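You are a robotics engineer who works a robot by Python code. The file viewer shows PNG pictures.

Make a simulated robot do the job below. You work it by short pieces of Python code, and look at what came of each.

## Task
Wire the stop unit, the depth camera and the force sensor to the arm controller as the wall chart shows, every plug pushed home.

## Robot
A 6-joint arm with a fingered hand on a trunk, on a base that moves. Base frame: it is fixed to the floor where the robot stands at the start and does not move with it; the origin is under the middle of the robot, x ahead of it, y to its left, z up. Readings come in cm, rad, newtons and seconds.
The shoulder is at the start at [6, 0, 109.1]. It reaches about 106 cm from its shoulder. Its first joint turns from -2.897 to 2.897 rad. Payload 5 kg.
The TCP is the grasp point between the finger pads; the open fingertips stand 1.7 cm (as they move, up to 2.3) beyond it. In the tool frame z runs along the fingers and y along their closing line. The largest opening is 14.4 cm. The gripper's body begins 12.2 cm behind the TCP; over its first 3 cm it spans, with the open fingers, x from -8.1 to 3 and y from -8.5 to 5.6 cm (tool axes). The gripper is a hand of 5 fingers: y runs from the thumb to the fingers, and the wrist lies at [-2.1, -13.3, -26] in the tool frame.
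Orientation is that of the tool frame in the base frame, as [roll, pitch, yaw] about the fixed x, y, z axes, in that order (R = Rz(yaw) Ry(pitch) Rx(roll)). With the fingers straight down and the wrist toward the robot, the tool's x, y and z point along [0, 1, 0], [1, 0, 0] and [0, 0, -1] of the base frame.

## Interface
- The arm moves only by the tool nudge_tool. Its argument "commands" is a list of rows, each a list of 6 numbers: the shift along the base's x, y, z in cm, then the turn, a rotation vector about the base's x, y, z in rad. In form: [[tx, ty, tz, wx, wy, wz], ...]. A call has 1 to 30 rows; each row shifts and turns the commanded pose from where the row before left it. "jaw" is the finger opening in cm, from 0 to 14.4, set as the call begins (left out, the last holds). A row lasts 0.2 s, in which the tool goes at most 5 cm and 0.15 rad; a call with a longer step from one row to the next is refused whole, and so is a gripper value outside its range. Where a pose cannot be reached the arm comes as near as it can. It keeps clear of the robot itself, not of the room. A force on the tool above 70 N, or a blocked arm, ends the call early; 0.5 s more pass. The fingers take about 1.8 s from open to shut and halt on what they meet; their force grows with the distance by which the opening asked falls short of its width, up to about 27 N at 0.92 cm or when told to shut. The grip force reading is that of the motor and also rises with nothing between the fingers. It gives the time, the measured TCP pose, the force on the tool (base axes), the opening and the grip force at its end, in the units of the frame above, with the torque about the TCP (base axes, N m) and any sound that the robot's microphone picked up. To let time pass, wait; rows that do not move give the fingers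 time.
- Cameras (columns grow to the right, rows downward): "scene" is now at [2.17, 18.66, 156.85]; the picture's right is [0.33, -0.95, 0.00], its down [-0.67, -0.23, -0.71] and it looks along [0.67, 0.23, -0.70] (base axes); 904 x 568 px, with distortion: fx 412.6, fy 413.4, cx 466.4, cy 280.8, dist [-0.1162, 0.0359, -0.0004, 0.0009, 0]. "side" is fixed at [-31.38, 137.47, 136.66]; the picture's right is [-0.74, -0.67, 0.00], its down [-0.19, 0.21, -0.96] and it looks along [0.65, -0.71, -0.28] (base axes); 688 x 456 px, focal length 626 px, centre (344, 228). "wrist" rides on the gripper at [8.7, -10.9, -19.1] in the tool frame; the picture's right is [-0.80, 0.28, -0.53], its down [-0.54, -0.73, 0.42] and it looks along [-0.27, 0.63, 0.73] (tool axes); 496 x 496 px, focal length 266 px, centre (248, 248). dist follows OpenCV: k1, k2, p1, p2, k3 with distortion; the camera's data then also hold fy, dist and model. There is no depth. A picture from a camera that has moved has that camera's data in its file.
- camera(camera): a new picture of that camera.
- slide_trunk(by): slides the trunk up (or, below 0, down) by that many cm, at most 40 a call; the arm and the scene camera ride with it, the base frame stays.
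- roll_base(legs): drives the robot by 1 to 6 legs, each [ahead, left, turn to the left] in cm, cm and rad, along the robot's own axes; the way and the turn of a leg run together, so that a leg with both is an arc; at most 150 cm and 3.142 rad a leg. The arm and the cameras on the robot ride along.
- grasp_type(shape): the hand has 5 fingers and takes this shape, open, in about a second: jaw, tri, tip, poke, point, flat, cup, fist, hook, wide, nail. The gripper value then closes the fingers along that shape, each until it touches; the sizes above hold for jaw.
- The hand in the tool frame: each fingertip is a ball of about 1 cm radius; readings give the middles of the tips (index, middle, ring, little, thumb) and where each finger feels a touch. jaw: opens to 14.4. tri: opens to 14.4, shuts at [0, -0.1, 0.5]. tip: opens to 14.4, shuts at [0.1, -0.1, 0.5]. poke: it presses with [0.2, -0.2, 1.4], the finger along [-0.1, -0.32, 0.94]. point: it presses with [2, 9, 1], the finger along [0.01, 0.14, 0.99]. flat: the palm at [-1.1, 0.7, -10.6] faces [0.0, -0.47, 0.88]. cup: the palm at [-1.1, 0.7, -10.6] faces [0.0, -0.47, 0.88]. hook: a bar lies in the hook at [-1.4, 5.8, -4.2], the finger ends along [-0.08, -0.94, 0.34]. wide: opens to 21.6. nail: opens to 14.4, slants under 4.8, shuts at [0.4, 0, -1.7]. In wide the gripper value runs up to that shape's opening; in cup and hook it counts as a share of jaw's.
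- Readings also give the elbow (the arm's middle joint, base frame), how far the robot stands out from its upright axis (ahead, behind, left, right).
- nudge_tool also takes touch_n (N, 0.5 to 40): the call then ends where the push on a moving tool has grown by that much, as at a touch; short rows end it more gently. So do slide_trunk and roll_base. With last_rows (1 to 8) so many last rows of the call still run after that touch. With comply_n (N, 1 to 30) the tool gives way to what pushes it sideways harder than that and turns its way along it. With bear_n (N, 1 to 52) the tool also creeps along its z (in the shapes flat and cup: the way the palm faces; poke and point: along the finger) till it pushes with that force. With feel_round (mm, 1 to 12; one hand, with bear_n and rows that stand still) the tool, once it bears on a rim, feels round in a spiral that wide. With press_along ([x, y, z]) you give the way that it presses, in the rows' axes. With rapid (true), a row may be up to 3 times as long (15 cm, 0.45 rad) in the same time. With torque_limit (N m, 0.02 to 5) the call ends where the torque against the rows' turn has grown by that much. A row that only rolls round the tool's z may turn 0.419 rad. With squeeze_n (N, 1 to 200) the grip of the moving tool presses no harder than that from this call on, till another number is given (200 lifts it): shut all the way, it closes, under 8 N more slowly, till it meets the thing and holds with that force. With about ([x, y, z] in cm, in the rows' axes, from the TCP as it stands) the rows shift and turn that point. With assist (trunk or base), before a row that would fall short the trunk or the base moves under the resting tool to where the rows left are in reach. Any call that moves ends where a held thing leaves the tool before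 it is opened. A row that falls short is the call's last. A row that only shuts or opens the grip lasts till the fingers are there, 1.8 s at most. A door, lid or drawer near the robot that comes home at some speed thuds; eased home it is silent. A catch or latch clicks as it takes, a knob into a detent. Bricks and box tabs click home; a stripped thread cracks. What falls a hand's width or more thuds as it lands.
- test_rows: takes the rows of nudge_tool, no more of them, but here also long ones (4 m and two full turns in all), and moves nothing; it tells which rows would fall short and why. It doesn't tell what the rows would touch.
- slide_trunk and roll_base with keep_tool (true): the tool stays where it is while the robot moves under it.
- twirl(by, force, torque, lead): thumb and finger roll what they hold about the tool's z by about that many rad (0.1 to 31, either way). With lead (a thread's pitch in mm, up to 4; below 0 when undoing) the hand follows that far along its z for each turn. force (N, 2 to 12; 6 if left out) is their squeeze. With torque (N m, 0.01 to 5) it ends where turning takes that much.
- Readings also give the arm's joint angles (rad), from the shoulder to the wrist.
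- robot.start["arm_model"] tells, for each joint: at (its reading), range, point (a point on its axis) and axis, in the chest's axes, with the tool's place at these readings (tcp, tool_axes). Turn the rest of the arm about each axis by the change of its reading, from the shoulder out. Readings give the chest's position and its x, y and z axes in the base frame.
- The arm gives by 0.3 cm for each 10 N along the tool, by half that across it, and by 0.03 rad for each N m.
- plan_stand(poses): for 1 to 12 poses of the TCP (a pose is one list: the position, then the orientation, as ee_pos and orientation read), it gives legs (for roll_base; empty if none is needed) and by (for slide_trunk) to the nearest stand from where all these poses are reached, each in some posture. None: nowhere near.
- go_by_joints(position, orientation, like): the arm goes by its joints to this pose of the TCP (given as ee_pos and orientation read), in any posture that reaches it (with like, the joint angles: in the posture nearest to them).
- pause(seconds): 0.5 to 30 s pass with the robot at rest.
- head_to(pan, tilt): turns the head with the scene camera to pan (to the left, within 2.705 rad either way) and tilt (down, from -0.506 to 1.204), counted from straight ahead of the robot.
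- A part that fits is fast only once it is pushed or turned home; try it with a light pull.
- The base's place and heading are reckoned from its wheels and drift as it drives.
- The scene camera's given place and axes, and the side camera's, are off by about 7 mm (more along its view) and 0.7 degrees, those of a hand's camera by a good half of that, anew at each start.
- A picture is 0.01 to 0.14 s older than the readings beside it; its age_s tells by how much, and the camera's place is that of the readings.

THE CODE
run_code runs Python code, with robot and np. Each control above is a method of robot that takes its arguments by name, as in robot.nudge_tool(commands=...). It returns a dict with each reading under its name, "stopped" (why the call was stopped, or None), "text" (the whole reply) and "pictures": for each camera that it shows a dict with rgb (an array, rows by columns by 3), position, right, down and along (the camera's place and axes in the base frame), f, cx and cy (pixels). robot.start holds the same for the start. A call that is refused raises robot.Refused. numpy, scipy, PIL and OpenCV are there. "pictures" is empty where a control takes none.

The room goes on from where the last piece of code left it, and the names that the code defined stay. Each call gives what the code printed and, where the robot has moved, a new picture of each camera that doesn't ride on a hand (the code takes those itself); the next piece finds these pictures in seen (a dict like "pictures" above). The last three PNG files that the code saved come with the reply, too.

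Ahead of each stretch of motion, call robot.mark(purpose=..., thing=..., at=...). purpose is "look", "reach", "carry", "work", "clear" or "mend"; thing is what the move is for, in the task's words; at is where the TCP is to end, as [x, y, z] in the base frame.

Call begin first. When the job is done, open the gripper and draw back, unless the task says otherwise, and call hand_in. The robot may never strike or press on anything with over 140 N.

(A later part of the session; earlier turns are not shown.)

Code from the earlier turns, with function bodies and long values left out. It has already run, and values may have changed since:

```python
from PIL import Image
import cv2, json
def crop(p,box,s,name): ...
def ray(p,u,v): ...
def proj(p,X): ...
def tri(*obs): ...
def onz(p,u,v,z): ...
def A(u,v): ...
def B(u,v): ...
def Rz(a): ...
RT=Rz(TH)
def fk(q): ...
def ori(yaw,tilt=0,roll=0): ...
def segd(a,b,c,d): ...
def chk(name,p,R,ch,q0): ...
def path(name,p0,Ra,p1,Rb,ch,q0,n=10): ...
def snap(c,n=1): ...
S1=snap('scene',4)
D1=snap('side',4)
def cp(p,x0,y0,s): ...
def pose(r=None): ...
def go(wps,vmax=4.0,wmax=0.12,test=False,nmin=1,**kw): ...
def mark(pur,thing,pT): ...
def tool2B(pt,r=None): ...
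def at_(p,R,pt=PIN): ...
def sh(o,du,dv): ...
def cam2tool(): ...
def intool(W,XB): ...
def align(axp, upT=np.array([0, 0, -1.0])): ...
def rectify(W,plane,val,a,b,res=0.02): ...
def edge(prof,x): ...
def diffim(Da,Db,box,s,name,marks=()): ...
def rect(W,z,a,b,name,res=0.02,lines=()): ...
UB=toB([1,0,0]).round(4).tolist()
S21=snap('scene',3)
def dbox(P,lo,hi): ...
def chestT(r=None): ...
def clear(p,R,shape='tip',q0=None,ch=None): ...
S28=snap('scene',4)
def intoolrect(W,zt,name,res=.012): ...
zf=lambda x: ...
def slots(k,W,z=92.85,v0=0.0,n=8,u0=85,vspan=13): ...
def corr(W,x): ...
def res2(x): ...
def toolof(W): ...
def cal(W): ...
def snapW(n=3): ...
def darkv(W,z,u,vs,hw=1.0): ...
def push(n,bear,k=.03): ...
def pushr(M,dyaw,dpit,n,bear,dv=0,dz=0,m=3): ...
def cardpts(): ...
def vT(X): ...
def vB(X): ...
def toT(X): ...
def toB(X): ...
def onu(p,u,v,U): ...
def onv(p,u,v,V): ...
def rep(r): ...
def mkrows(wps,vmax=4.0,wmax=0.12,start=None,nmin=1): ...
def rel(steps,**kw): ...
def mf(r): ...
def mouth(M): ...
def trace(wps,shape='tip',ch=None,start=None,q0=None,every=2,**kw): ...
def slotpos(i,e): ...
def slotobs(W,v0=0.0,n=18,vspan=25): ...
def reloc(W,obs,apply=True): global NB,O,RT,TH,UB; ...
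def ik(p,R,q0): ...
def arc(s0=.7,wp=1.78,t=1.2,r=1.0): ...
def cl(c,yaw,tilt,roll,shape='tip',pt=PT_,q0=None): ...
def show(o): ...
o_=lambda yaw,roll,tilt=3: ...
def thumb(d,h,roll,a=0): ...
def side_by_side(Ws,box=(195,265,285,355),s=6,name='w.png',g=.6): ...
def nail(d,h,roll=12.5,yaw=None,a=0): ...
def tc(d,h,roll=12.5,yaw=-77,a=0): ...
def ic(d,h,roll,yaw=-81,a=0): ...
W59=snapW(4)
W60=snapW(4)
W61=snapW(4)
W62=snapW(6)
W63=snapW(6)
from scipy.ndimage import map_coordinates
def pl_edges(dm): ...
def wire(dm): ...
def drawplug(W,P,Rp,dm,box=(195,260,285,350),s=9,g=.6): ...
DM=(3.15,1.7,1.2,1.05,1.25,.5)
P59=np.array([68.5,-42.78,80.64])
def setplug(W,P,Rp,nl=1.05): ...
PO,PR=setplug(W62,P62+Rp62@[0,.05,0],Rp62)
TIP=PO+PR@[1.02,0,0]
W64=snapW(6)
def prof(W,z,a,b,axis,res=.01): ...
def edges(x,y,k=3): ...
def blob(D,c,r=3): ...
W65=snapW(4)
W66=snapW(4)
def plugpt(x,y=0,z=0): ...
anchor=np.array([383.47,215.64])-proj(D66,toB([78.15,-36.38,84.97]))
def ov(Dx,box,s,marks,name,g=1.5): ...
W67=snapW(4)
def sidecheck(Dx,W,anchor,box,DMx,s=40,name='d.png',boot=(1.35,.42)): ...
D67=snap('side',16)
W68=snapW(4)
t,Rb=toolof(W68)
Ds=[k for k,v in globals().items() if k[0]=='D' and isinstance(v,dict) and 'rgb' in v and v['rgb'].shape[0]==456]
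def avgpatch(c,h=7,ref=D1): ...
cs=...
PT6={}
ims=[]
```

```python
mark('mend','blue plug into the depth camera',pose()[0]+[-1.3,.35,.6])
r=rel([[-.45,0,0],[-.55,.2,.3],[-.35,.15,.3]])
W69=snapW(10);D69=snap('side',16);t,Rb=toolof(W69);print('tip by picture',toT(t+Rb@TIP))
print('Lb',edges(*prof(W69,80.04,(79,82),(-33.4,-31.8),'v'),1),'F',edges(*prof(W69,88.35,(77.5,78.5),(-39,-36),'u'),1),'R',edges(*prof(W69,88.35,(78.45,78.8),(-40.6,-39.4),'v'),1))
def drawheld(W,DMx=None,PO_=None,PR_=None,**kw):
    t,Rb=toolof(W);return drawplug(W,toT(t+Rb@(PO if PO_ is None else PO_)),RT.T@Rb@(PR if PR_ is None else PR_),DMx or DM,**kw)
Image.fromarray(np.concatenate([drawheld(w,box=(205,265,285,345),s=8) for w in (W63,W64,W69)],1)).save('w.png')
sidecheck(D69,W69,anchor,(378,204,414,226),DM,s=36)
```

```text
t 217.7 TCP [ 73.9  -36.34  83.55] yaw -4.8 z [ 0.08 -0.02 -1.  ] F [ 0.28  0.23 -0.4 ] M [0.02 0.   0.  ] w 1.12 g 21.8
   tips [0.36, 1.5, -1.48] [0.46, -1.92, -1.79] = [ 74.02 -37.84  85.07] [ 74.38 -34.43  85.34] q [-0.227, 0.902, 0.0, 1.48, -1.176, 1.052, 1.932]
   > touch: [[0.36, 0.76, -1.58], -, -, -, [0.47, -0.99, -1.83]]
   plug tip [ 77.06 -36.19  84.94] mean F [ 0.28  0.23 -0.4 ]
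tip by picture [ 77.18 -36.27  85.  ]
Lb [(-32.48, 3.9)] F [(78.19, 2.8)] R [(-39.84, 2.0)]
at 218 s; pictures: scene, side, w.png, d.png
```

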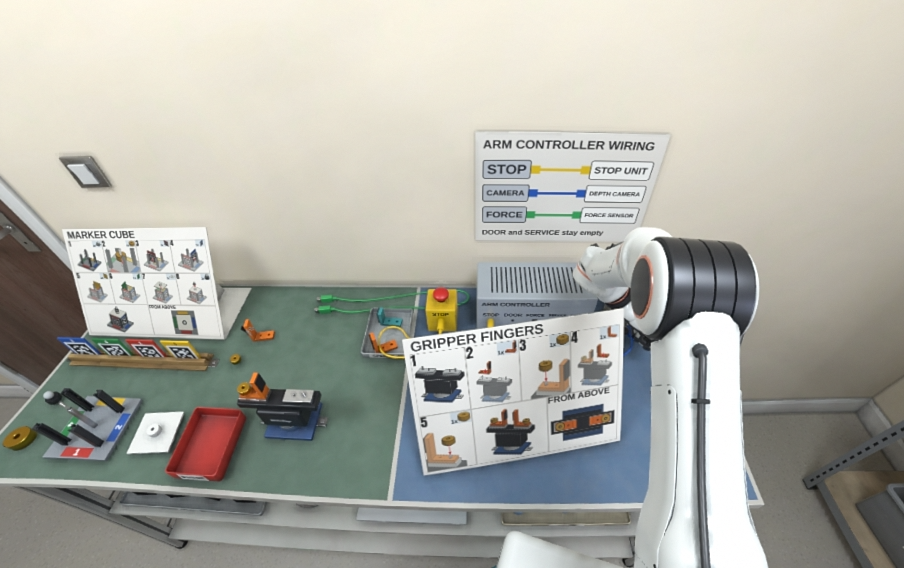

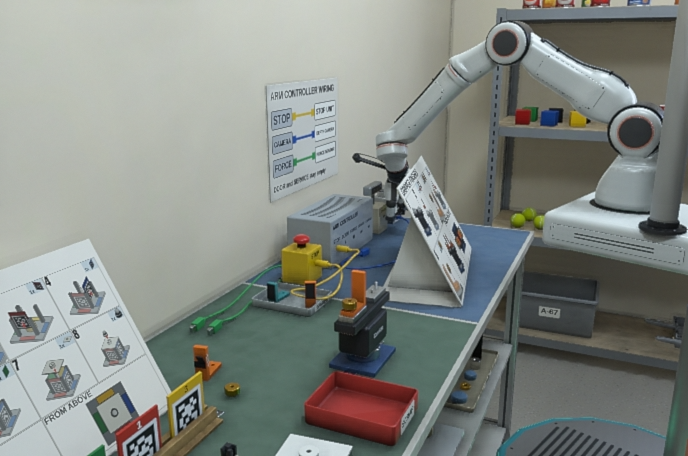

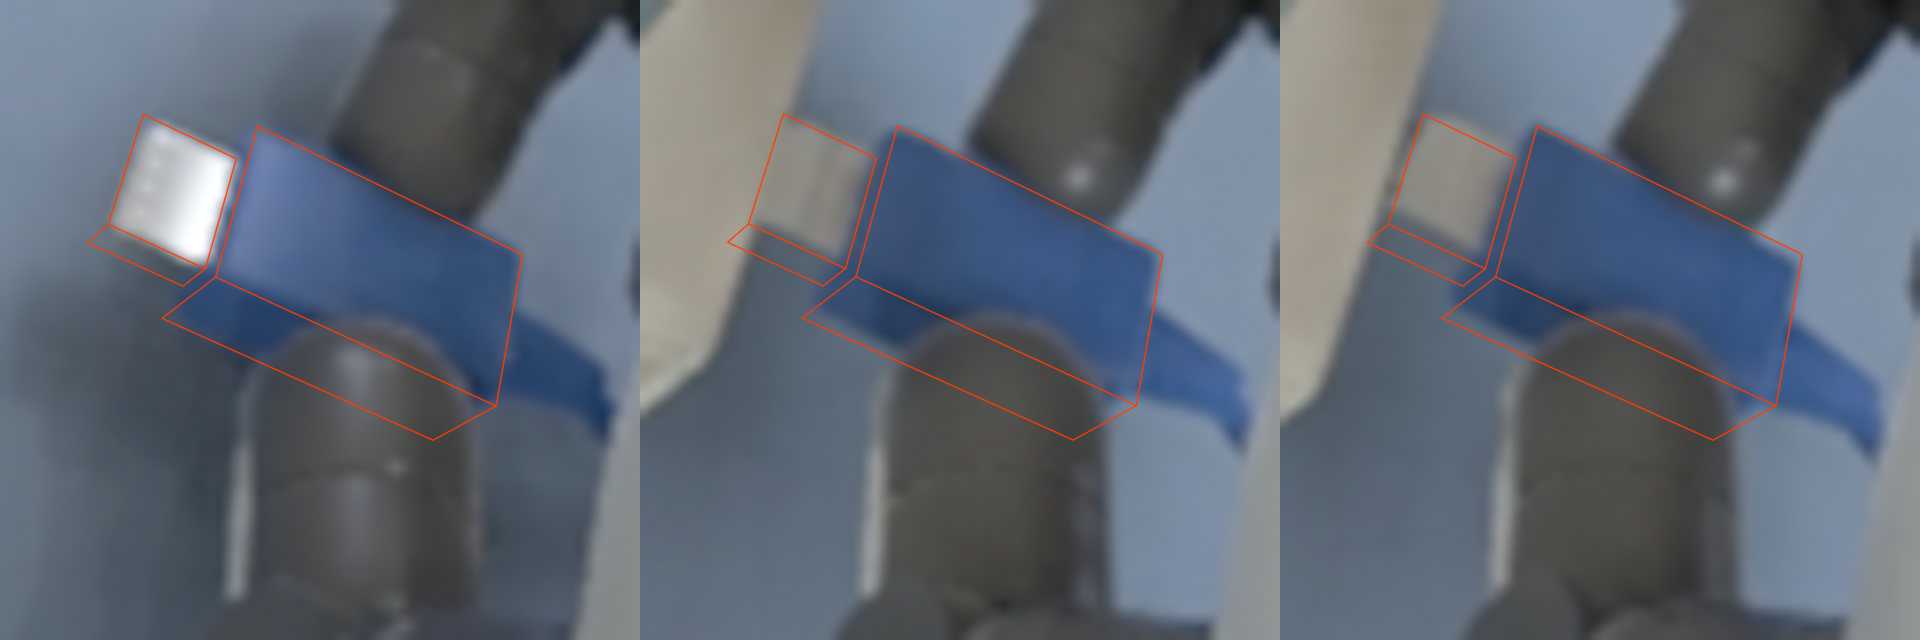

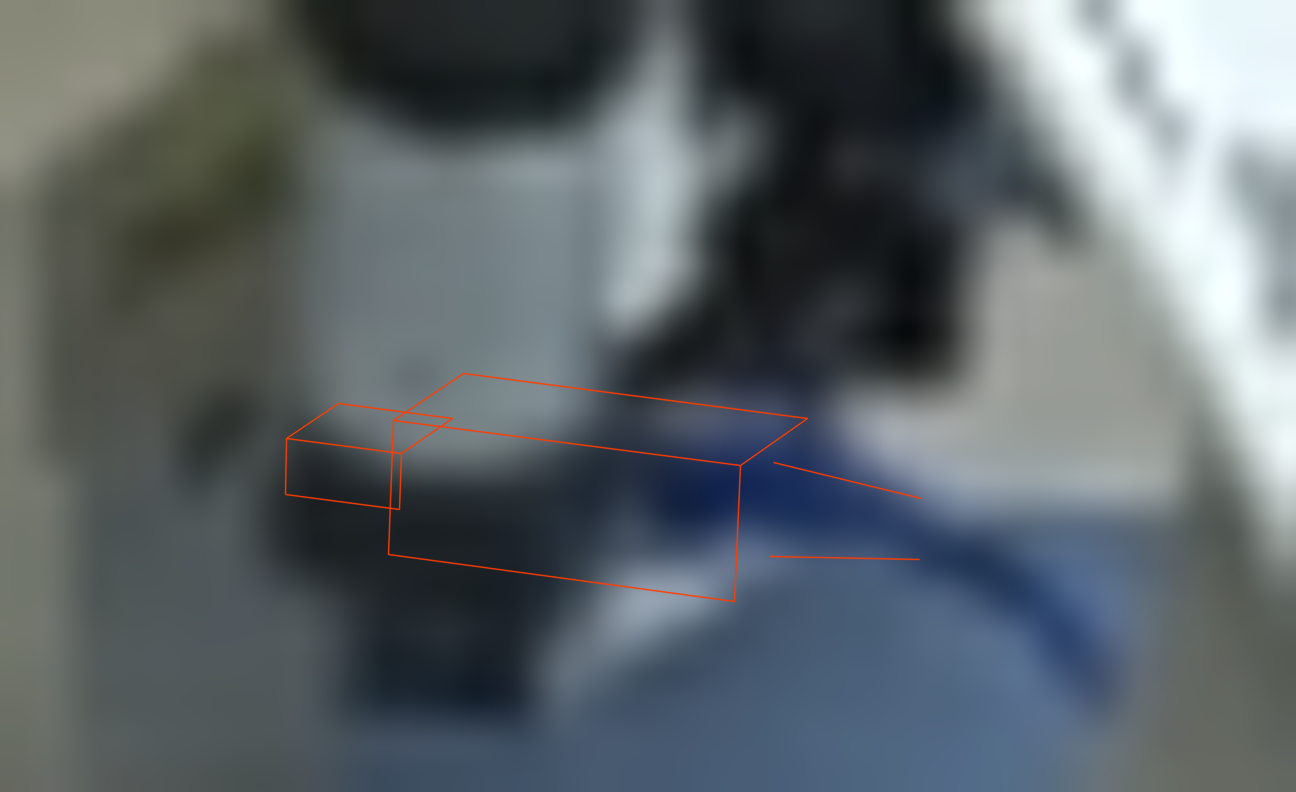

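```python
from scipy.ndimage import gaussian_filter1d
def edge_obs(W,toBfun,E,h=2.2):
    obs={};img=W['rgb'].astype(float)
    for k,(a,b) in E.items():
        n=max(3,int(np.linalg.norm(b-a)/.09));X=np.array([a+(b-a)*s for s in np.linspace(0,1,n)]);uv=proj(W,toBfun(X))
        d=uv[-1]-uv[0];d/=np.linalg.norm(d);nn=np.array([-d[1],d[0]]);ts=np.arange(-h,h+.01,.05)
        P=uv[:,None]+ts[None,:,None]*nn
        I=np.stack([map_coordinates(img[...,c],[P[...,1],P[...,0]],order=3) for c in range(3)],-1)
        G=gaussian_filter1d(I,4,axis=1,order=1);m=G.mean(0);j=np.linalg.norm(m,axis=1).argmax();dirn=m[j]/np.linalg.norm(m[j])
        g=G@dirn;g=gaussian_filter1d(g,1.2,axis=0,mode='nearest');off=ts[g.argmax(1)]
        obs[k]=(X,uv+off[:,None]*nn,nn,off,np.linalg.norm(m[j]))
    return obs
def Eset(dm):
    L,w,t,nl,nw,nt=dm
    E={'far_f':([-.12,-w/2,t/2],[-.65,-w/2,t/2]),'far_r':([-2.75,-w/2,t/2],[-L+.12,-w/2,t/2]),
       'near_bot':([-.15,w/2,-t/2],[-.75,w/2,-t/2]),'near_top':([-.2,w/2,t/2],[-1.0,w/2,t/2]),
       'rear':([-L,-w/2+.12,t/2],[-L,-w/2+.5,t/2]),'front':([0,-w/2+.4,t/2],[0,w/2-.15,t/2]),
       'nfar':([.15,-nw/2,nt/2],[nl-.3,-nw/2,nt/2]),'nnear':([.15,nw/2,nt/2],[nl-.3,nw/2,nt/2]),'nfront':([nl,-nw/2+.2,nt/2-.1],[nl,nw/2-.2,nt/2-.1])}
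    return {k:np.array(v,float) for k,v in E.items()}
def report(W,P,Rp,dm=DM):
    ob=edge_obs(W,lambda X:toB(X@Rp.T+P),Eset(dm));s=''
    for k,(X,uv,nn,off,g) in ob.items():
        L=np.linalg.norm(uv[-1]-uv[0]);sl=np.polyfit(np.linspace(0,L,len(off)),off,1)[0]
        s+='%s %.2f/%.0f° '%(k,off.mean(),np.degrees(sl))
    print(s);return ob
report(W59,P59+Rz(np.radians(-81.4))@[0,.05,0],Rz(np.radians(-81.4)))
report(W60,np.array([68.68,-42.8,80.64]),Rz(np.radians(-80.5)))
for w in (W61,W62,W63,W64,W69):
    t,Rb=toolof(w);report(w,toT(t+Rb@PO),RT.T@Rb@PR)
```

```text
far_f 0.15/-1° far_r -0.42/-3° near_bot -0.01/10° near_top -0.36/-0° rear -0.24/7° front 0.65/-2° nfar -0.68/-1° nnear -0.59/-2° nfront -0.96/2° 
far_f -0.40/-3° far_r -1.50/-2° near_bot -0.35/4° near_top -1.28/-1° rear -1.43/-4° front 0.83/-1° nfar -0.35/-1° nnear 0.02/-0° nfront -1.69/1° 
far_f 0.58/1° far_r 0.55/0° near_bot 0.25/3° near_top -0.37/-3° rear -1.16/1° front 1.54/1° nfar -0.69/-0° nnear -0.33/1° nfront -1.36/5° 
far_f -0.21/-3° far_r -0.82/-1° near_bot -0.30/-1° near_top -1.18/-3° rear -1.05/0° front 1.62/0° nfar -0.17/-0° nnear 0.12/-0° nfront -1.16/3° 
far_f 0.03/-4° far_r -0.33/3° near_bot 0.17/-2° near_top -1.27/-1° rear -0.09/-4° front 1.54/-0° nfar -0.26/-0° nnear 0.20/0° nfront -1.23/2° 
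far_f -0.05/1° far_r -0.05/-0° near_bot -1.52/2° near_top -1.63/-1° rear 0.24/1° front 1.82/0° nfar 0.29/-2° nnear 1.00/3° nfront -0.64/-1° 
far_f -0.23/1° far_r 1.00/2° near_bot -1.67/2° near_top -1.66/-1° rear 0.19/1° front 1.81/1° nfar 1.09/1° nnear 1.71/2° nfront 1.51/1°
at 218 s; pictures: none, as the robot has not moved
```

```python
p,R=pose();tp=toT(tool2B(TIP))
Ry_=Rz(np.radians(-9))@R
w=at_(tp+[.62,-.35,.42],Ry_,TIP);print(show(clear(*w,'nail')))
go([w],vmax=.5,wmax=.06)
r=rel([[.05,0,0]]*2+[[0,0,0]]*4,bear_n=3,press_along=UB)
def state(n=4,pr=True):
    Wx=snapW(n);t,Rb=toolof(Wx);tp=toT(t+Rb@TIP)
    Lb=edges(*prof(Wx,80.04,(79.5,82),(-33.4,-31.8),'v'),1)[0][0];F=edges(*prof(Wx,88.35,(77.5,78.5),(-33.4,-32.95),'u'),1)[0][0]
    if pr: print('   tip rel. to box: in %.2f  v %.2f  z %.2f'%(tp[0]-F-.07,tp[1]-(Lb-3.8),tp[2]))
    return Wx
W70=state()
if mf(r)[0]<-1.5:
    for k in range(5):
        r=rel([[0,0,-.06]]*4+[[0,0,0]]*2,bear_n=3,press_along=UB);W71=state()
        if mf(r)[2]>1.8: break
side_by_side([W70,W71],box=(195,260,285,350),s=7)
```

```text
([-0.24, 0.96, 0.0, 1.36, -1.13, 1.22, 1.92], 0.0, 5.0, 23, 1.6, 19, 9.1)
t 218.9 TCP [ 74.51 -36.24  84.07] yaw -13.6 z [ 0.07 -0.03 -1.  ] F [ 0.42 -0.34 -0.3 ] M [0.01 0.01 0.02] w 1.12 g 22.0
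   tips [0.36, 1.5, -1.48] [0.46, -1.92, -1.79] = [ 74.4  -37.73  85.59] [ 75.28 -34.43  85.86] q [-0.239, 0.958, 0.0, 1.358, -1.134, 1.215, 1.916]
   > touch: [[0.39, 0.85, -1.57], -, -, -, [0.41, -1.06, -1.74]]
t 220.2 TCP [ 74.95 -36.26  84.05] yaw -13.6 z [ 0.07 -0.03 -1.  ] F [-3.84  0.8   0.1 ] M [-0.03 -0.04  0.03] w 1.12 g 21.7
   tips [0.36, 1.5, -1.48] [0.47, -1.84, -1.76] = [ 74.84 -37.76  85.57] [ 75.71 -34.53  85.81] q [-0.239, 0.972, 0.0, 1.335, -1.133, 1.225, 1.902]
   > touch: [[0.44, 0.76, -1.64], -, -, -, [0.46, -1.03, -1.8]]
   plug tip [ 78.09 -36.6   85.42] mean F [-1.04 -0.01 -0.22]
   tip rel. to box: in 0.19  v -0.35  z 85.52
Traceback (most recent call last):
  File "code124", line 16, in <module>
    side_by_side([W70,W71],box=(195,260,285,350),s=7)
                      ^^^
NameError: name 'W71' is not defined
at 220 s; pictures: scene, side
```

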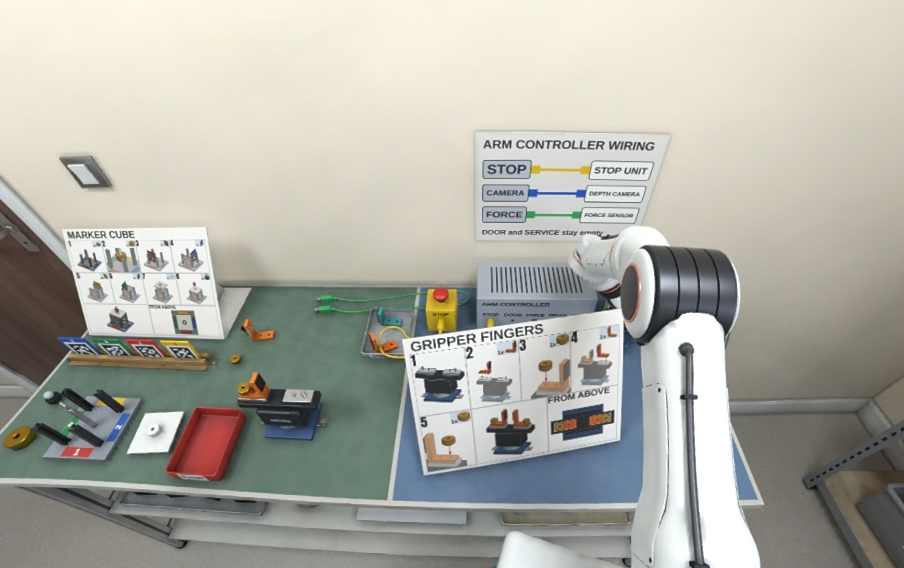

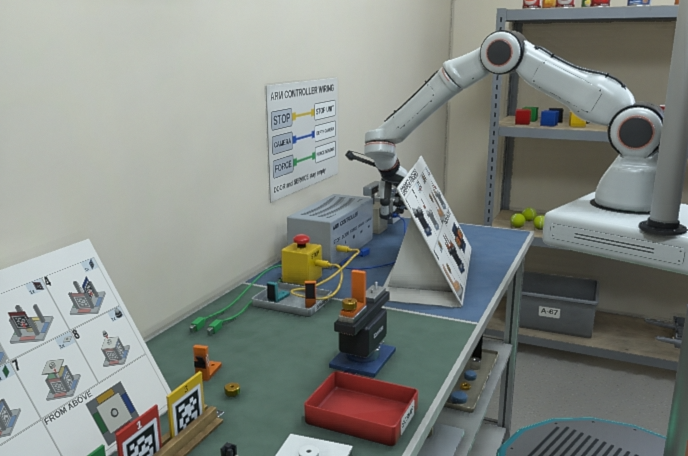

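```python
def relbox(Wx):
    t,Rb=toolof(Wx);tp=toT(t+Rb@TIP)
    Lb=edges(*prof(Wx,80.04,(79.5,82),(-33.4,-31.8),'v'),1)[0][0];F=edges(*prof(Wx,88.35,(77.5,78.5),(-33.4,-32.95),'u'),1)[0][0]
    return '   tip rel. to box: in %.2f  v %.2f  z %.2f (tip u %.2f face %.2f)'%(tp[0]-F-.07,tp[1]-(Lb-3.8),tp[2],tp[0],F)
for w in (W64,W65,W66,W67,W68,W69,W70): print(relbox(w))
rect(W70,88.35,(72,83),(-43,-29),'r.png',res=0.015);side_by_side([W69,W70],box=(195,260,285,350),s=7)
```

```text
tip rel. to box: in -0.95  v 0.28  z 84.93 (tip u 77.16 face 78.04)
   tip rel. to box: in 0.49  v 0.02  z 84.98 (tip u 78.12 face 77.56)
   tip rel. to box: in -0.01  v -0.00  z 84.96 (tip u 78.14 face 78.08)
   tip rel. to box: in -0.06  v -0.07  z 84.68 (tip u 78.02 face 78.01)
   tip rel. to box: in 0.02  v -0.39  z 84.45 (tip u 78.15 face 78.06)
   tip rel. to box: in -1.07  v 0.01  z 85.00 (tip u 77.18 face 78.18)
   tip rel. to box: in 0.19  v -0.35  z 85.52 (tip u 77.97 face 77.71)
at 220 s; pictures: r.png, w.png
```

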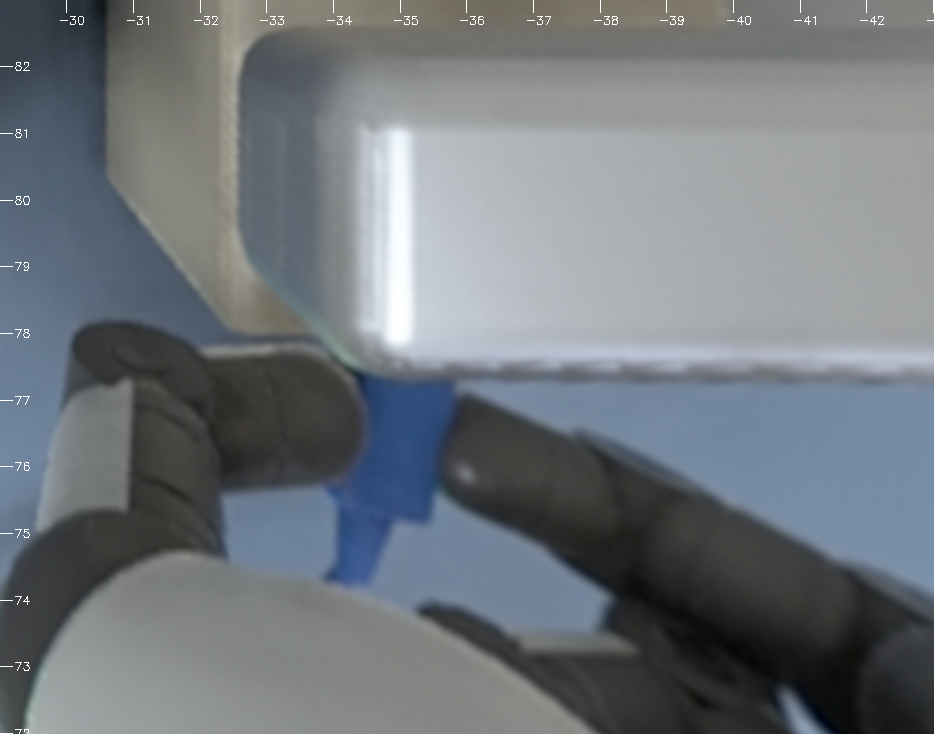

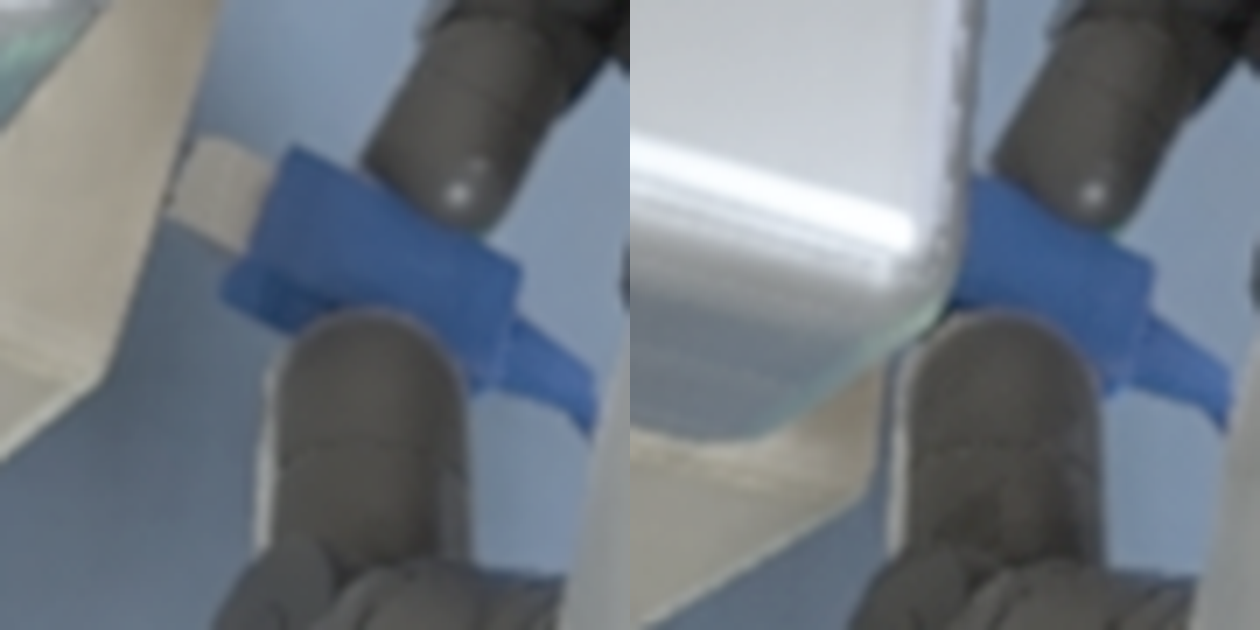

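```python
def relbox(Wx):
    t,Rb=toolof(Wx);tp=toT(t+Rb@TIP)
    Lb=edges(*prof(Wx,80.04,(80.8,82.5),(-33.4,-31.8),'v'),1)[0][0]
    x,y=prof(Wx,88.35,(77.6,78.6),(-33.05,-32.7),'u');x=np.asarray(x);x=x if x.ndim==1 else (x[0] if x[0,0]!=x[0,-1] else x[:,0])
    g=gaussian_filter1d(y[:,0]-y[:,2],3,order=1);F=x[g.argmax()]
    return np.array([tp[0]-F-.07,tp[1]-(Lb-3.8),tp[2]]).round(2)
print([relbox(w) for w in (W65,W66,W67,W68,W70)])
d0=relbox(W70)[0]
for k in range(5):
    r=rel([[0,0,-.06]]*4+[[0,0,0]]*2,bear_n=3,press_along=UB);W71=snapW(4);s_=relbox(W71);print('   rel',s_)
    if mf(r)[2]>1.9 or s_[0]>d0+.09: break
side_by_side([W70,W71],box=(195,260,285,350),s=7)
```

```text
[array([-0.03,  0.03, 84.98]), array([-0.01, -0.  , 84.96]), array([-0.06, -0.07, 84.68]), array([ 0.02, -0.39, 84.45]), array([-0.1 , -0.35, 85.52])]
t 221.7 TCP [ 75.03 -36.3   83.96] yaw -13.6 z [ 0.07 -0.03 -1.  ] F [-4.16  1.11  0.7 ] M [-0.01 -0.06 -0.02] w 1.11 g 22.4
   tips [0.36, 1.5, -1.48] [0.26, -1.8, -1.8] = [ 74.92 -37.79  85.48] [ 75.58 -34.55  85.75] q [-0.239, 0.979, 0.0, 1.326, -1.131, 1.227, 1.902]
   > touch: [[0.34, 0.82, -1.57], -, -, -, [0.23, -1.02, -1.72]]
   plug tip [ 78.17 -36.63  85.34] mean F [-2.3   0.26 -0.2 ]
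   rel [ 0.06 -0.33 85.25]
at 222 s; pictures: scene, side, w.png
```

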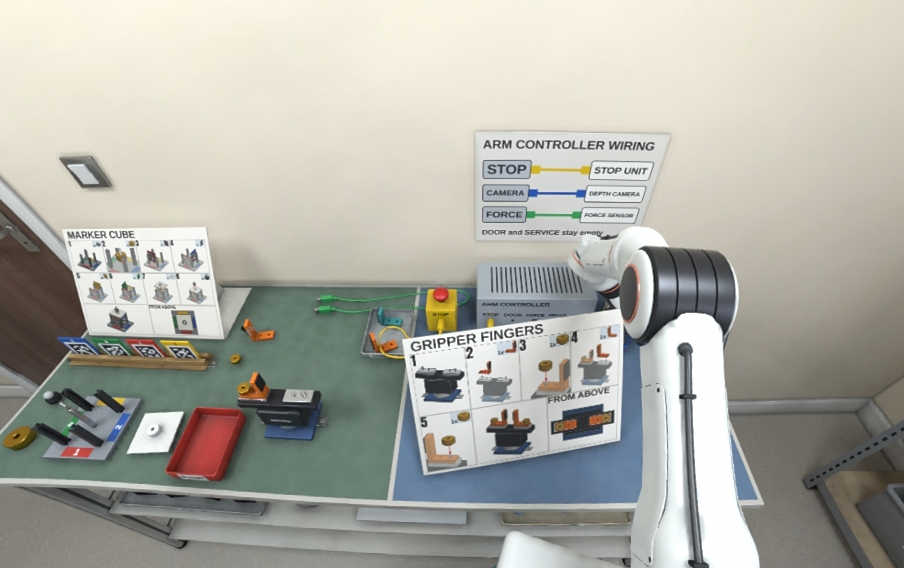

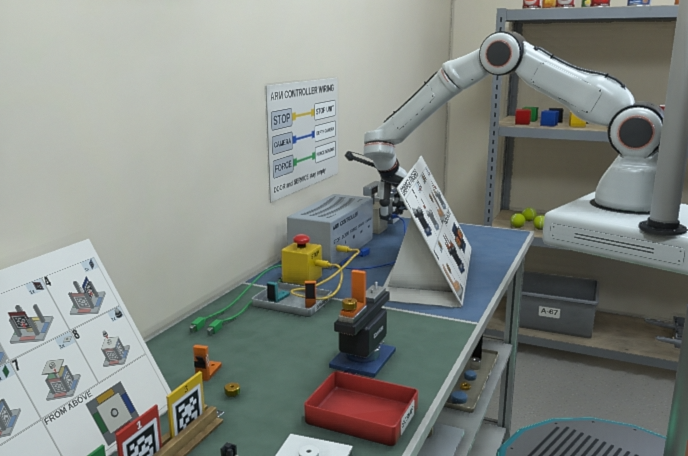

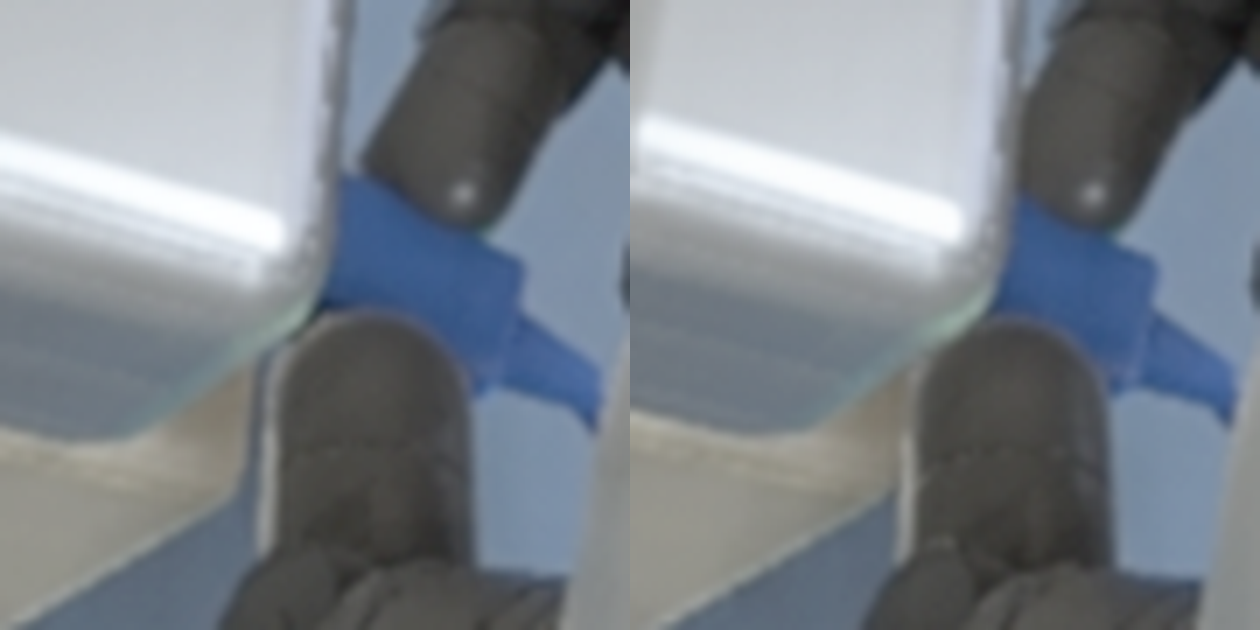

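```python
M_=toT(tool2B(TIP))
r=pushr(M_,3,0,7,3,dv=.27,dz=0,m=4)
W72=snapW(4);print(relbox(W72));side_by_side([W71,W72],box=(195,260,285,350),s=7)
```

```text
t 223.3 TCP [ 75.29 -36.13  83.86] yaw -11.2 z [ 0.07 -0.03 -1.  ] F [-3.6  -0.12  0.6 ] M [ 0.02 -0.05  0.  ] w 1.11 g 21.8
   tips [0.36, 1.5, -1.48] [0.26, -1.8, -1.8] = [ 75.24 -37.63  85.39] [ 75.77 -34.36  85.64] q [-0.239, 0.965, 0.0, 1.353, -1.141, 1.19, 1.899]
   > touch: [[0.42, 0.75, -1.62], -, -, -, [0.32, -0.97, -1.81]]
   plug tip [ 78.45 -36.33  85.24] mean F [-3.55 -0.46 -0.54]
   mean [-3.55 -0.46 -0.54] mouth (array([-3.6 , -0.12,  0.6 ]), array([0.02, 0.02, 0.02]))
[ 0.16 -0.05 85.36]
at 223 s; pictures: scene, side, w.png
```

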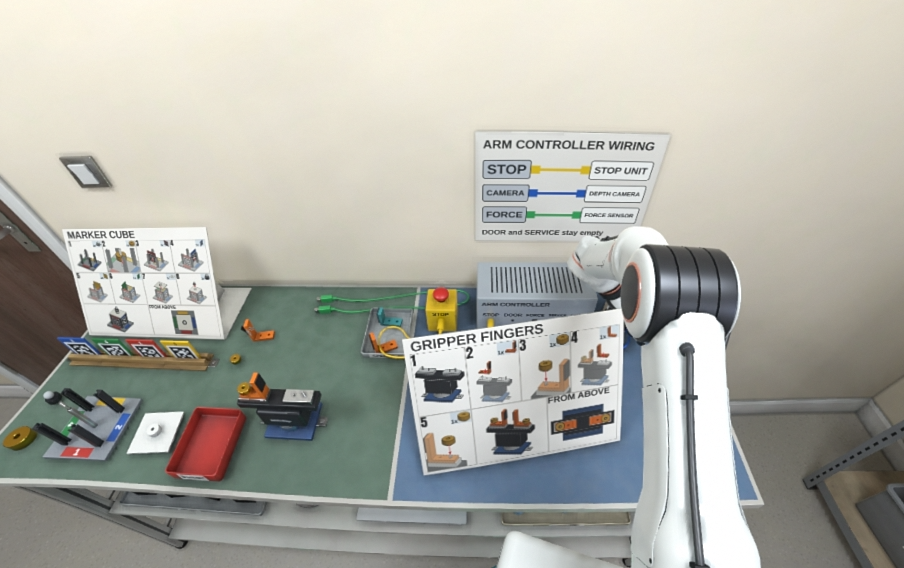

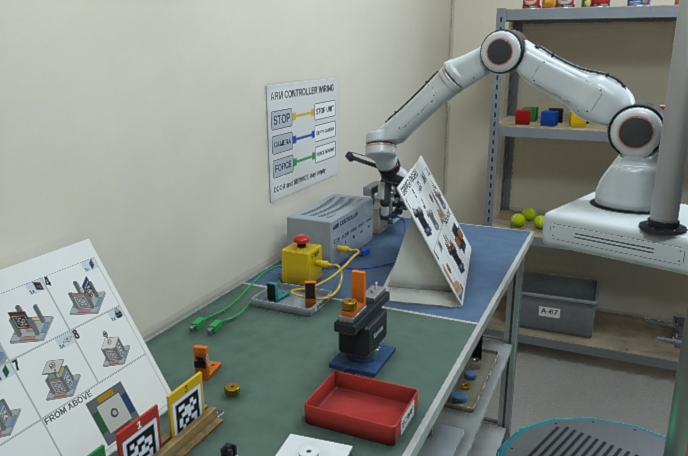

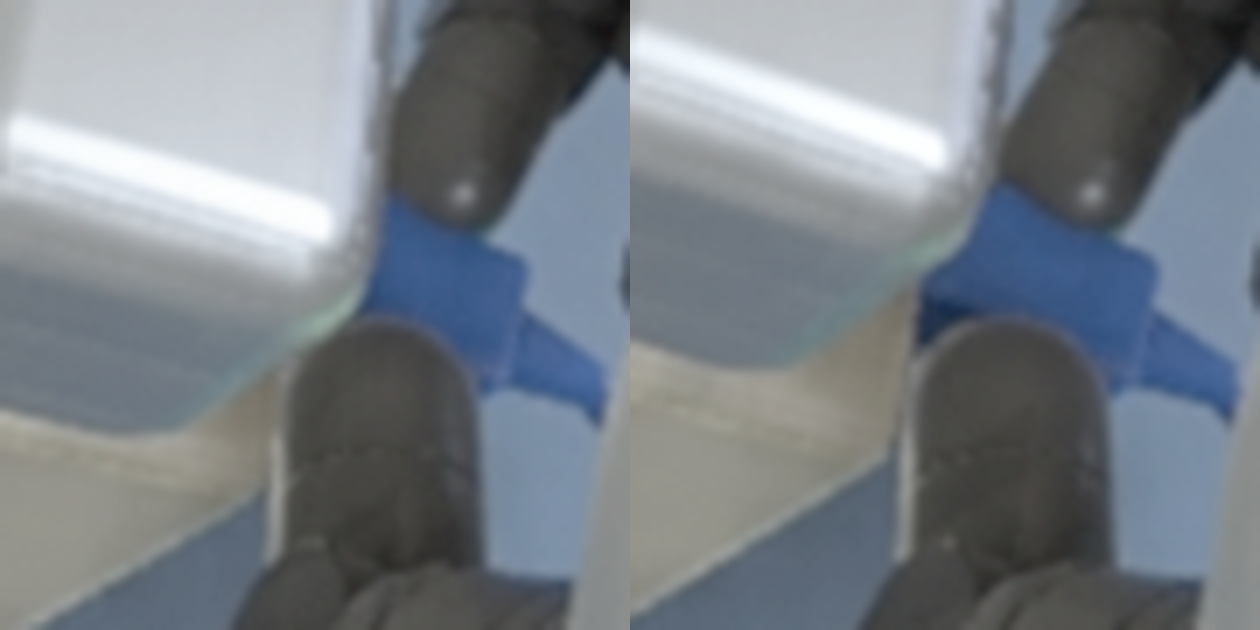

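```python
M_=toT(tool2B(TIP))
r=pushr(M_,4,0,7,3.5,dv=0,dz=-.15,m=4)
W73=snapW(4);print(relbox(W73));side_by_side([W72,W73],box=(195,260,285,350),s=7)
```

```text
t 225.2 TCP [ 75.01 -36.4   83.61] yaw -6.8 z [ 0.08 -0.03 -1.  ] F [-4.33  1.9  -0.2 ] M [-0.02 -0.09  0.  ] w 1.12 g 21.7
   tips [0.36, 1.5, -1.48] [0.26, -1.8, -1.8] = [ 75.06 -37.89  85.14] [ 75.34 -34.6   85.4 ] q [-0.232, 0.941, 0.0, 1.408, -1.162, 1.105, 1.909]
   > touch: [[0.41, 0.81, -1.67], -, -, -, [0.36, -1.02, -1.81]]
   plug tip [ 78.16 -36.36  85.01] mean F [-3.68  0.17  0.59]
   mean [-3.68  0.17  0.59] mouth (array([-4.33,  1.9 , -0.2 ]), array([ 0.01, -0.03, -0.07]))
[ 0.06 -0.03 85.11]
at 225 s; pictures: scene, side, w.png
```

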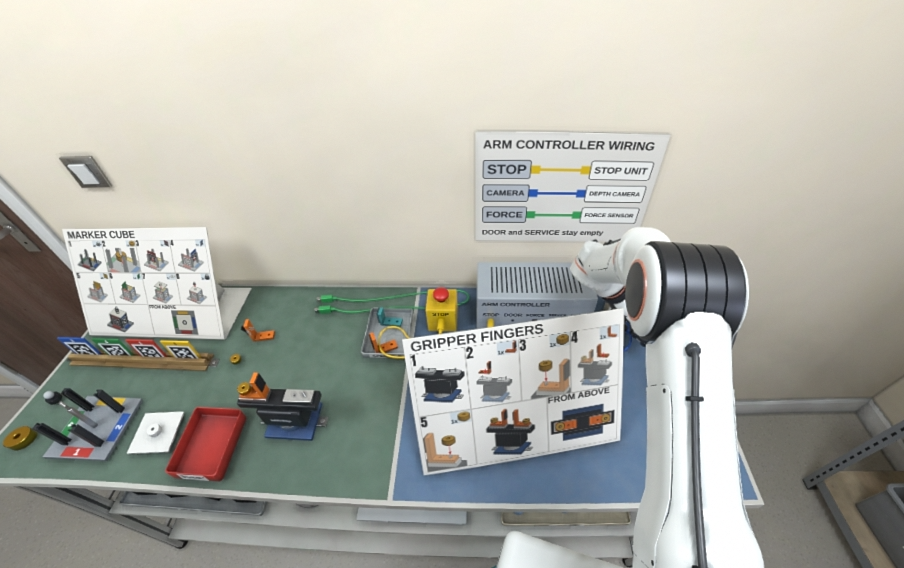

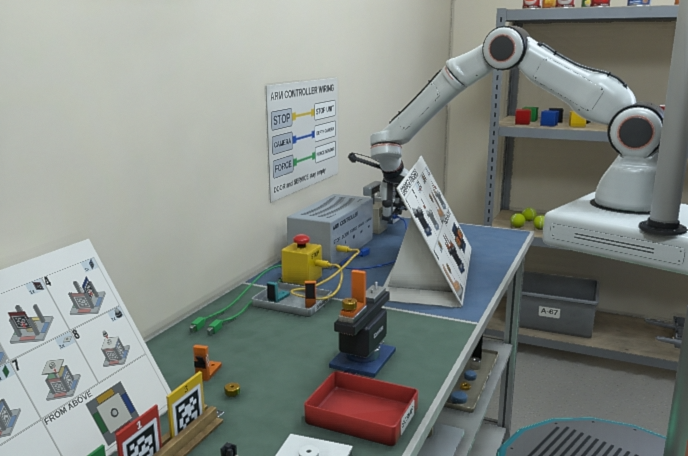

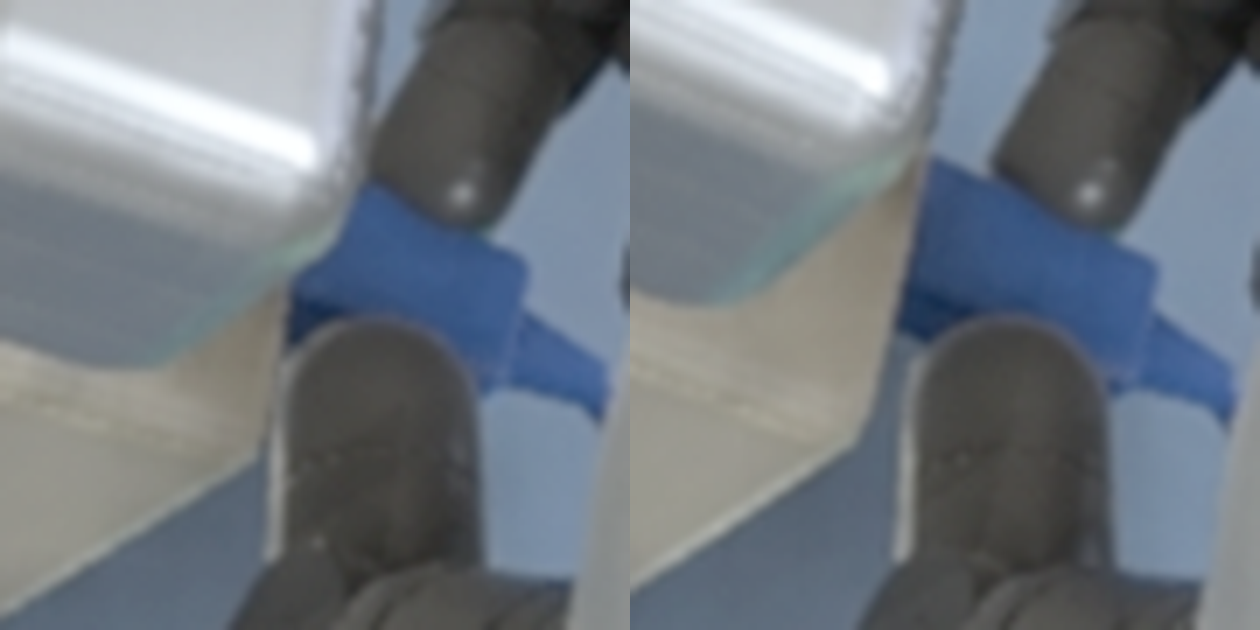

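```python
r=rel([[0,0,.055]]*4+[[0,0,0]]*5,bear_n=4,press_along=UB)
W74=snapW(4);print(relbox(W74));side_by_side([W73,W74],box=(195,260,285,350),s=7)
```

```text
t 227.2 TCP [ 75.07 -36.38  83.81] yaw -6.8 z [ 0.08 -0.02 -1.  ] F [-3.68  0.96 -1.3 ] M [-0.   -0.04 -0.02] w 1.12 g 21.7
   tips [0.36, 1.5, -1.48] [0.26, -1.8, -1.8] = [ 75.13 -37.87  85.34] [ 75.4  -34.58  85.6 ] q [-0.232, 0.937, 0.0, 1.408, -1.162, 1.108, 1.904]
   > touch: [[0.34, 0.86, -1.67], -, -, -, [0.47, -1.01, -1.82]]
   plug tip [ 78.22 -36.33  85.2 ] mean F [-3.7   1.07 -0.31]
[ 0.09 -0.03 85.25]
at 227 s; pictures: scene, side, w.png
```

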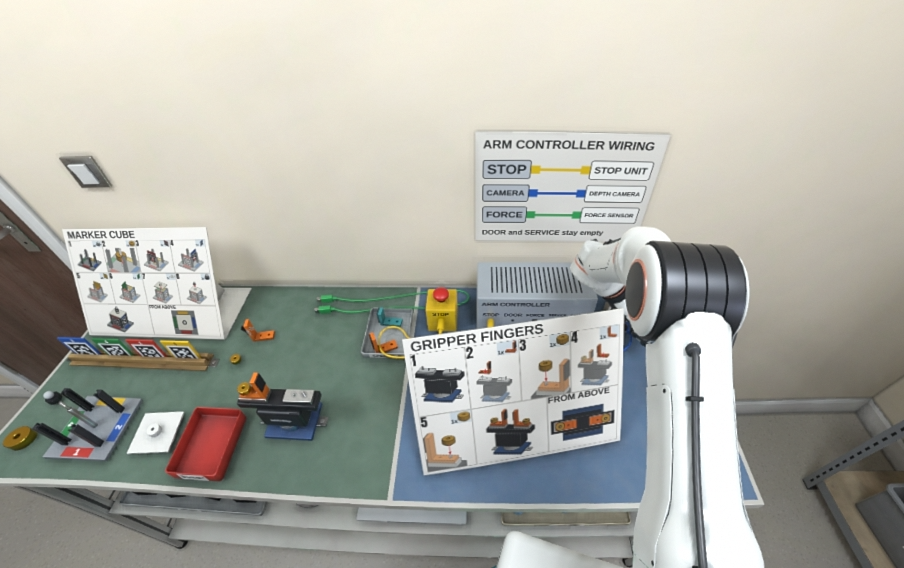

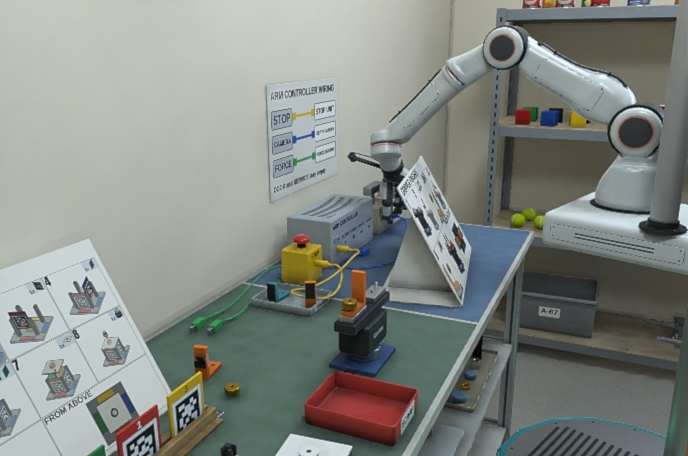

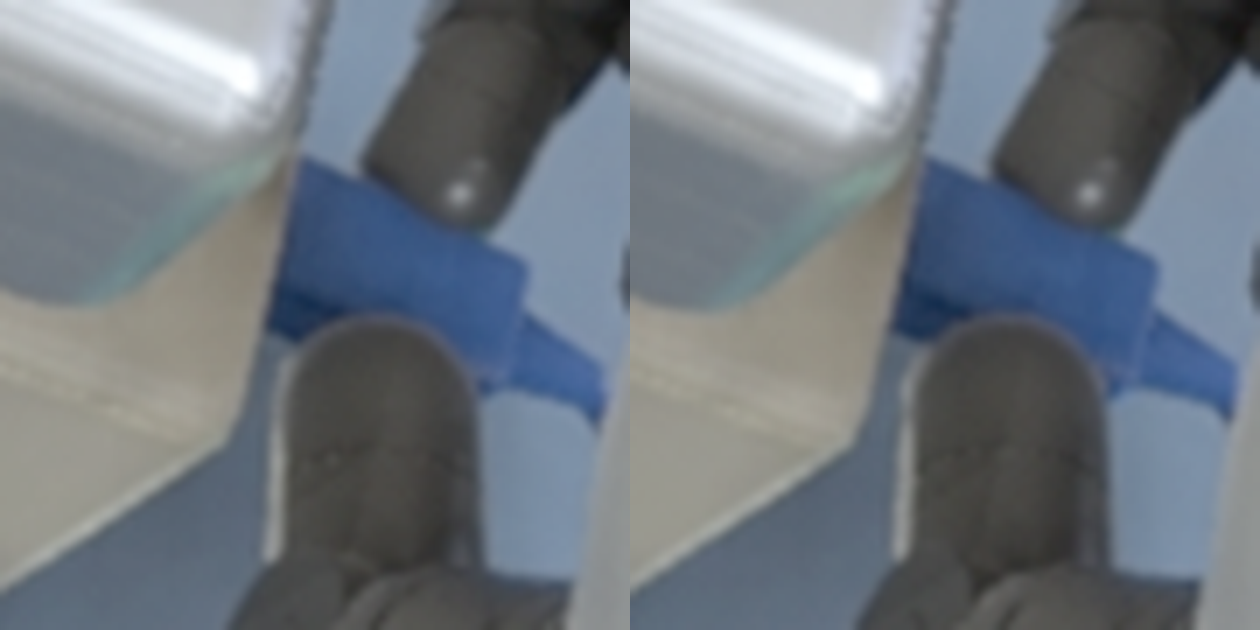

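```python
r=rel([[0,.05,.01]]*4+[[0,0,0]]*5,bear_n=4,press_along=UB)
W75=snapW(4);print(relbox(W75));side_by_side([W74,W75],box=(195,260,285,350),s=7)
```

```text
t 229.4 TCP [ 75.25 -36.07  83.79] yaw -6.8 z [ 0.08 -0.02 -1.  ] F [-1.97  0.73 -0.4 ] M [ 0.02 -0.04  0.02] w 1.12 g 21.9
   tips [0.36, 1.5, -1.48] [0.26, -1.8, -1.8] = [ 75.31 -37.56  85.32] [ 75.58 -34.27  85.58] q [-0.236, 0.939, 0.0, 1.405, -1.161, 1.112, 1.902]
   > touch: [[0.4, 0.79, -1.77], -, -, -, [0.35, -0.97, -1.77]]
   plug tip [ 78.41 -36.02  85.18] mean F [-3.19  0.07 -0.55]
[ 0.19  0.16 85.23]
at 229 s; pictures: scene, side, w.png
```

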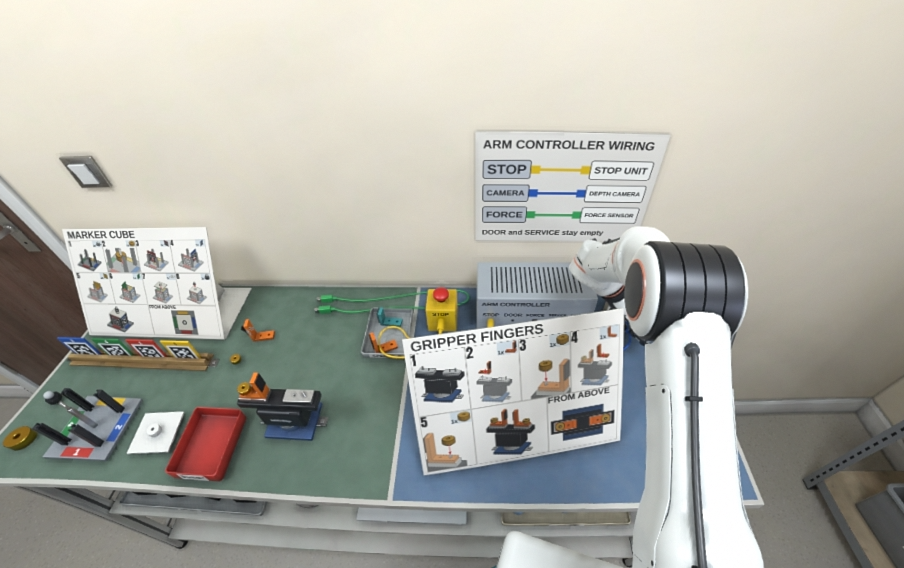

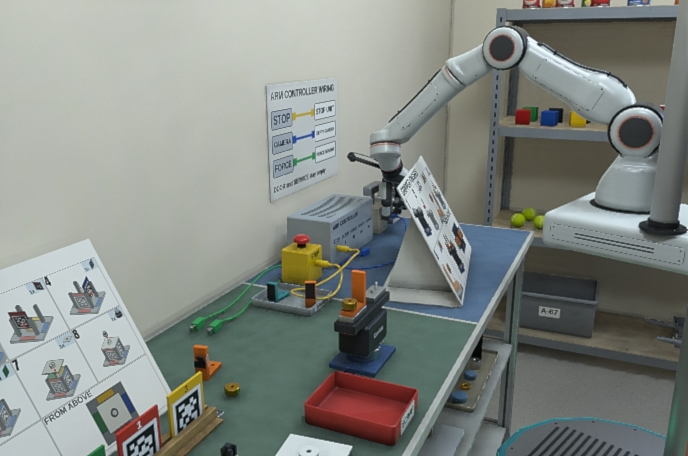

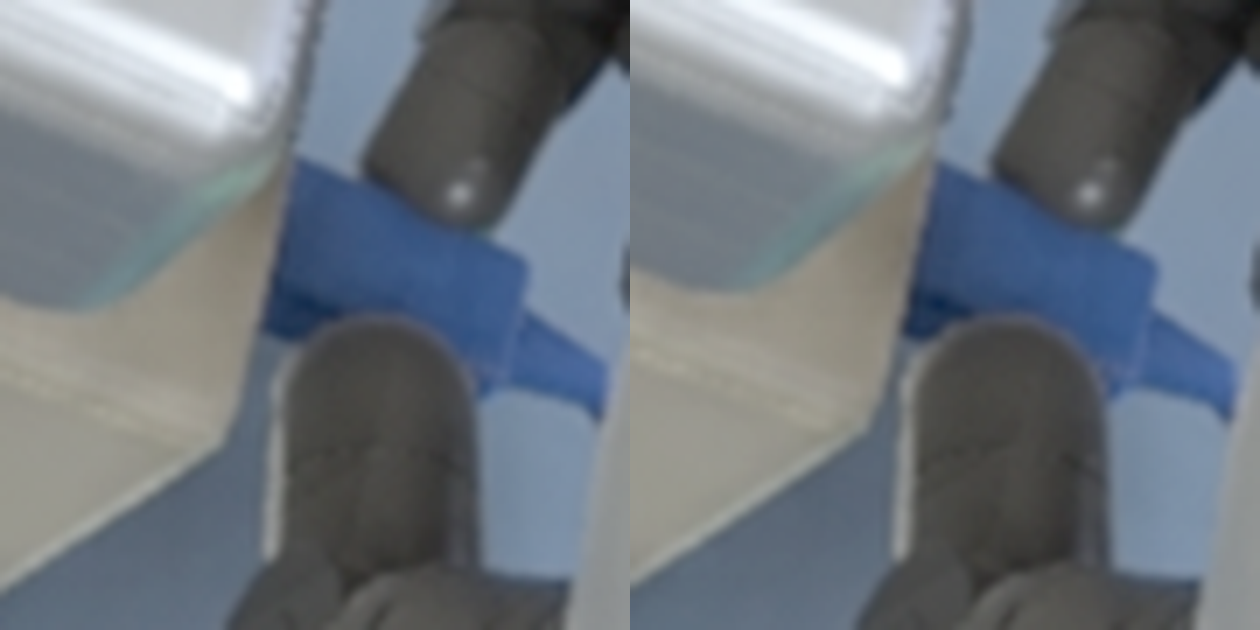

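```python
mark('work','blue plug into the depth camera',pose()[0]+[.9,0,0])
r=rel([[0,0,0]]*8,bear_n=8,press_along=UB)
W76=snapW(4);print(relbox(W76),mouth(np.array([78.15,-36.1,85.25])));side_by_side([W75,W76],box=(195,260,285,350),s=7)
```

```text
t 231.2 TCP [ 75.32 -36.27  83.82] yaw -6.9 z [ 0.08 -0.03 -1.  ] F [-7.17 -0.45 -0.4 ] M [-0.05 -0.12 -0.01] w 1.12 g 22.4
   tips [0.36, 1.5, -1.48] [0.26, -1.8, -1.8] = [ 75.38 -37.76  85.35] [ 75.65 -34.47  85.61] q [-0.236, 0.942, 0.0, 1.398, -1.159, 1.115, 1.901]
   > touch: [[0.35, 0.83, -1.73], -, -, -, [0.29, -1.06, -1.84]]
   plug tip [ 78.47 -36.23  85.21] mean F [-6.49 -0.18  0.16]
[ 0.31  0.13 85.28] (array([-7.17, -0.45, -0.4 ]), array([-0.05, -0.03, -0.01]))
at 231 s; pictures: scene, side, w.png
```

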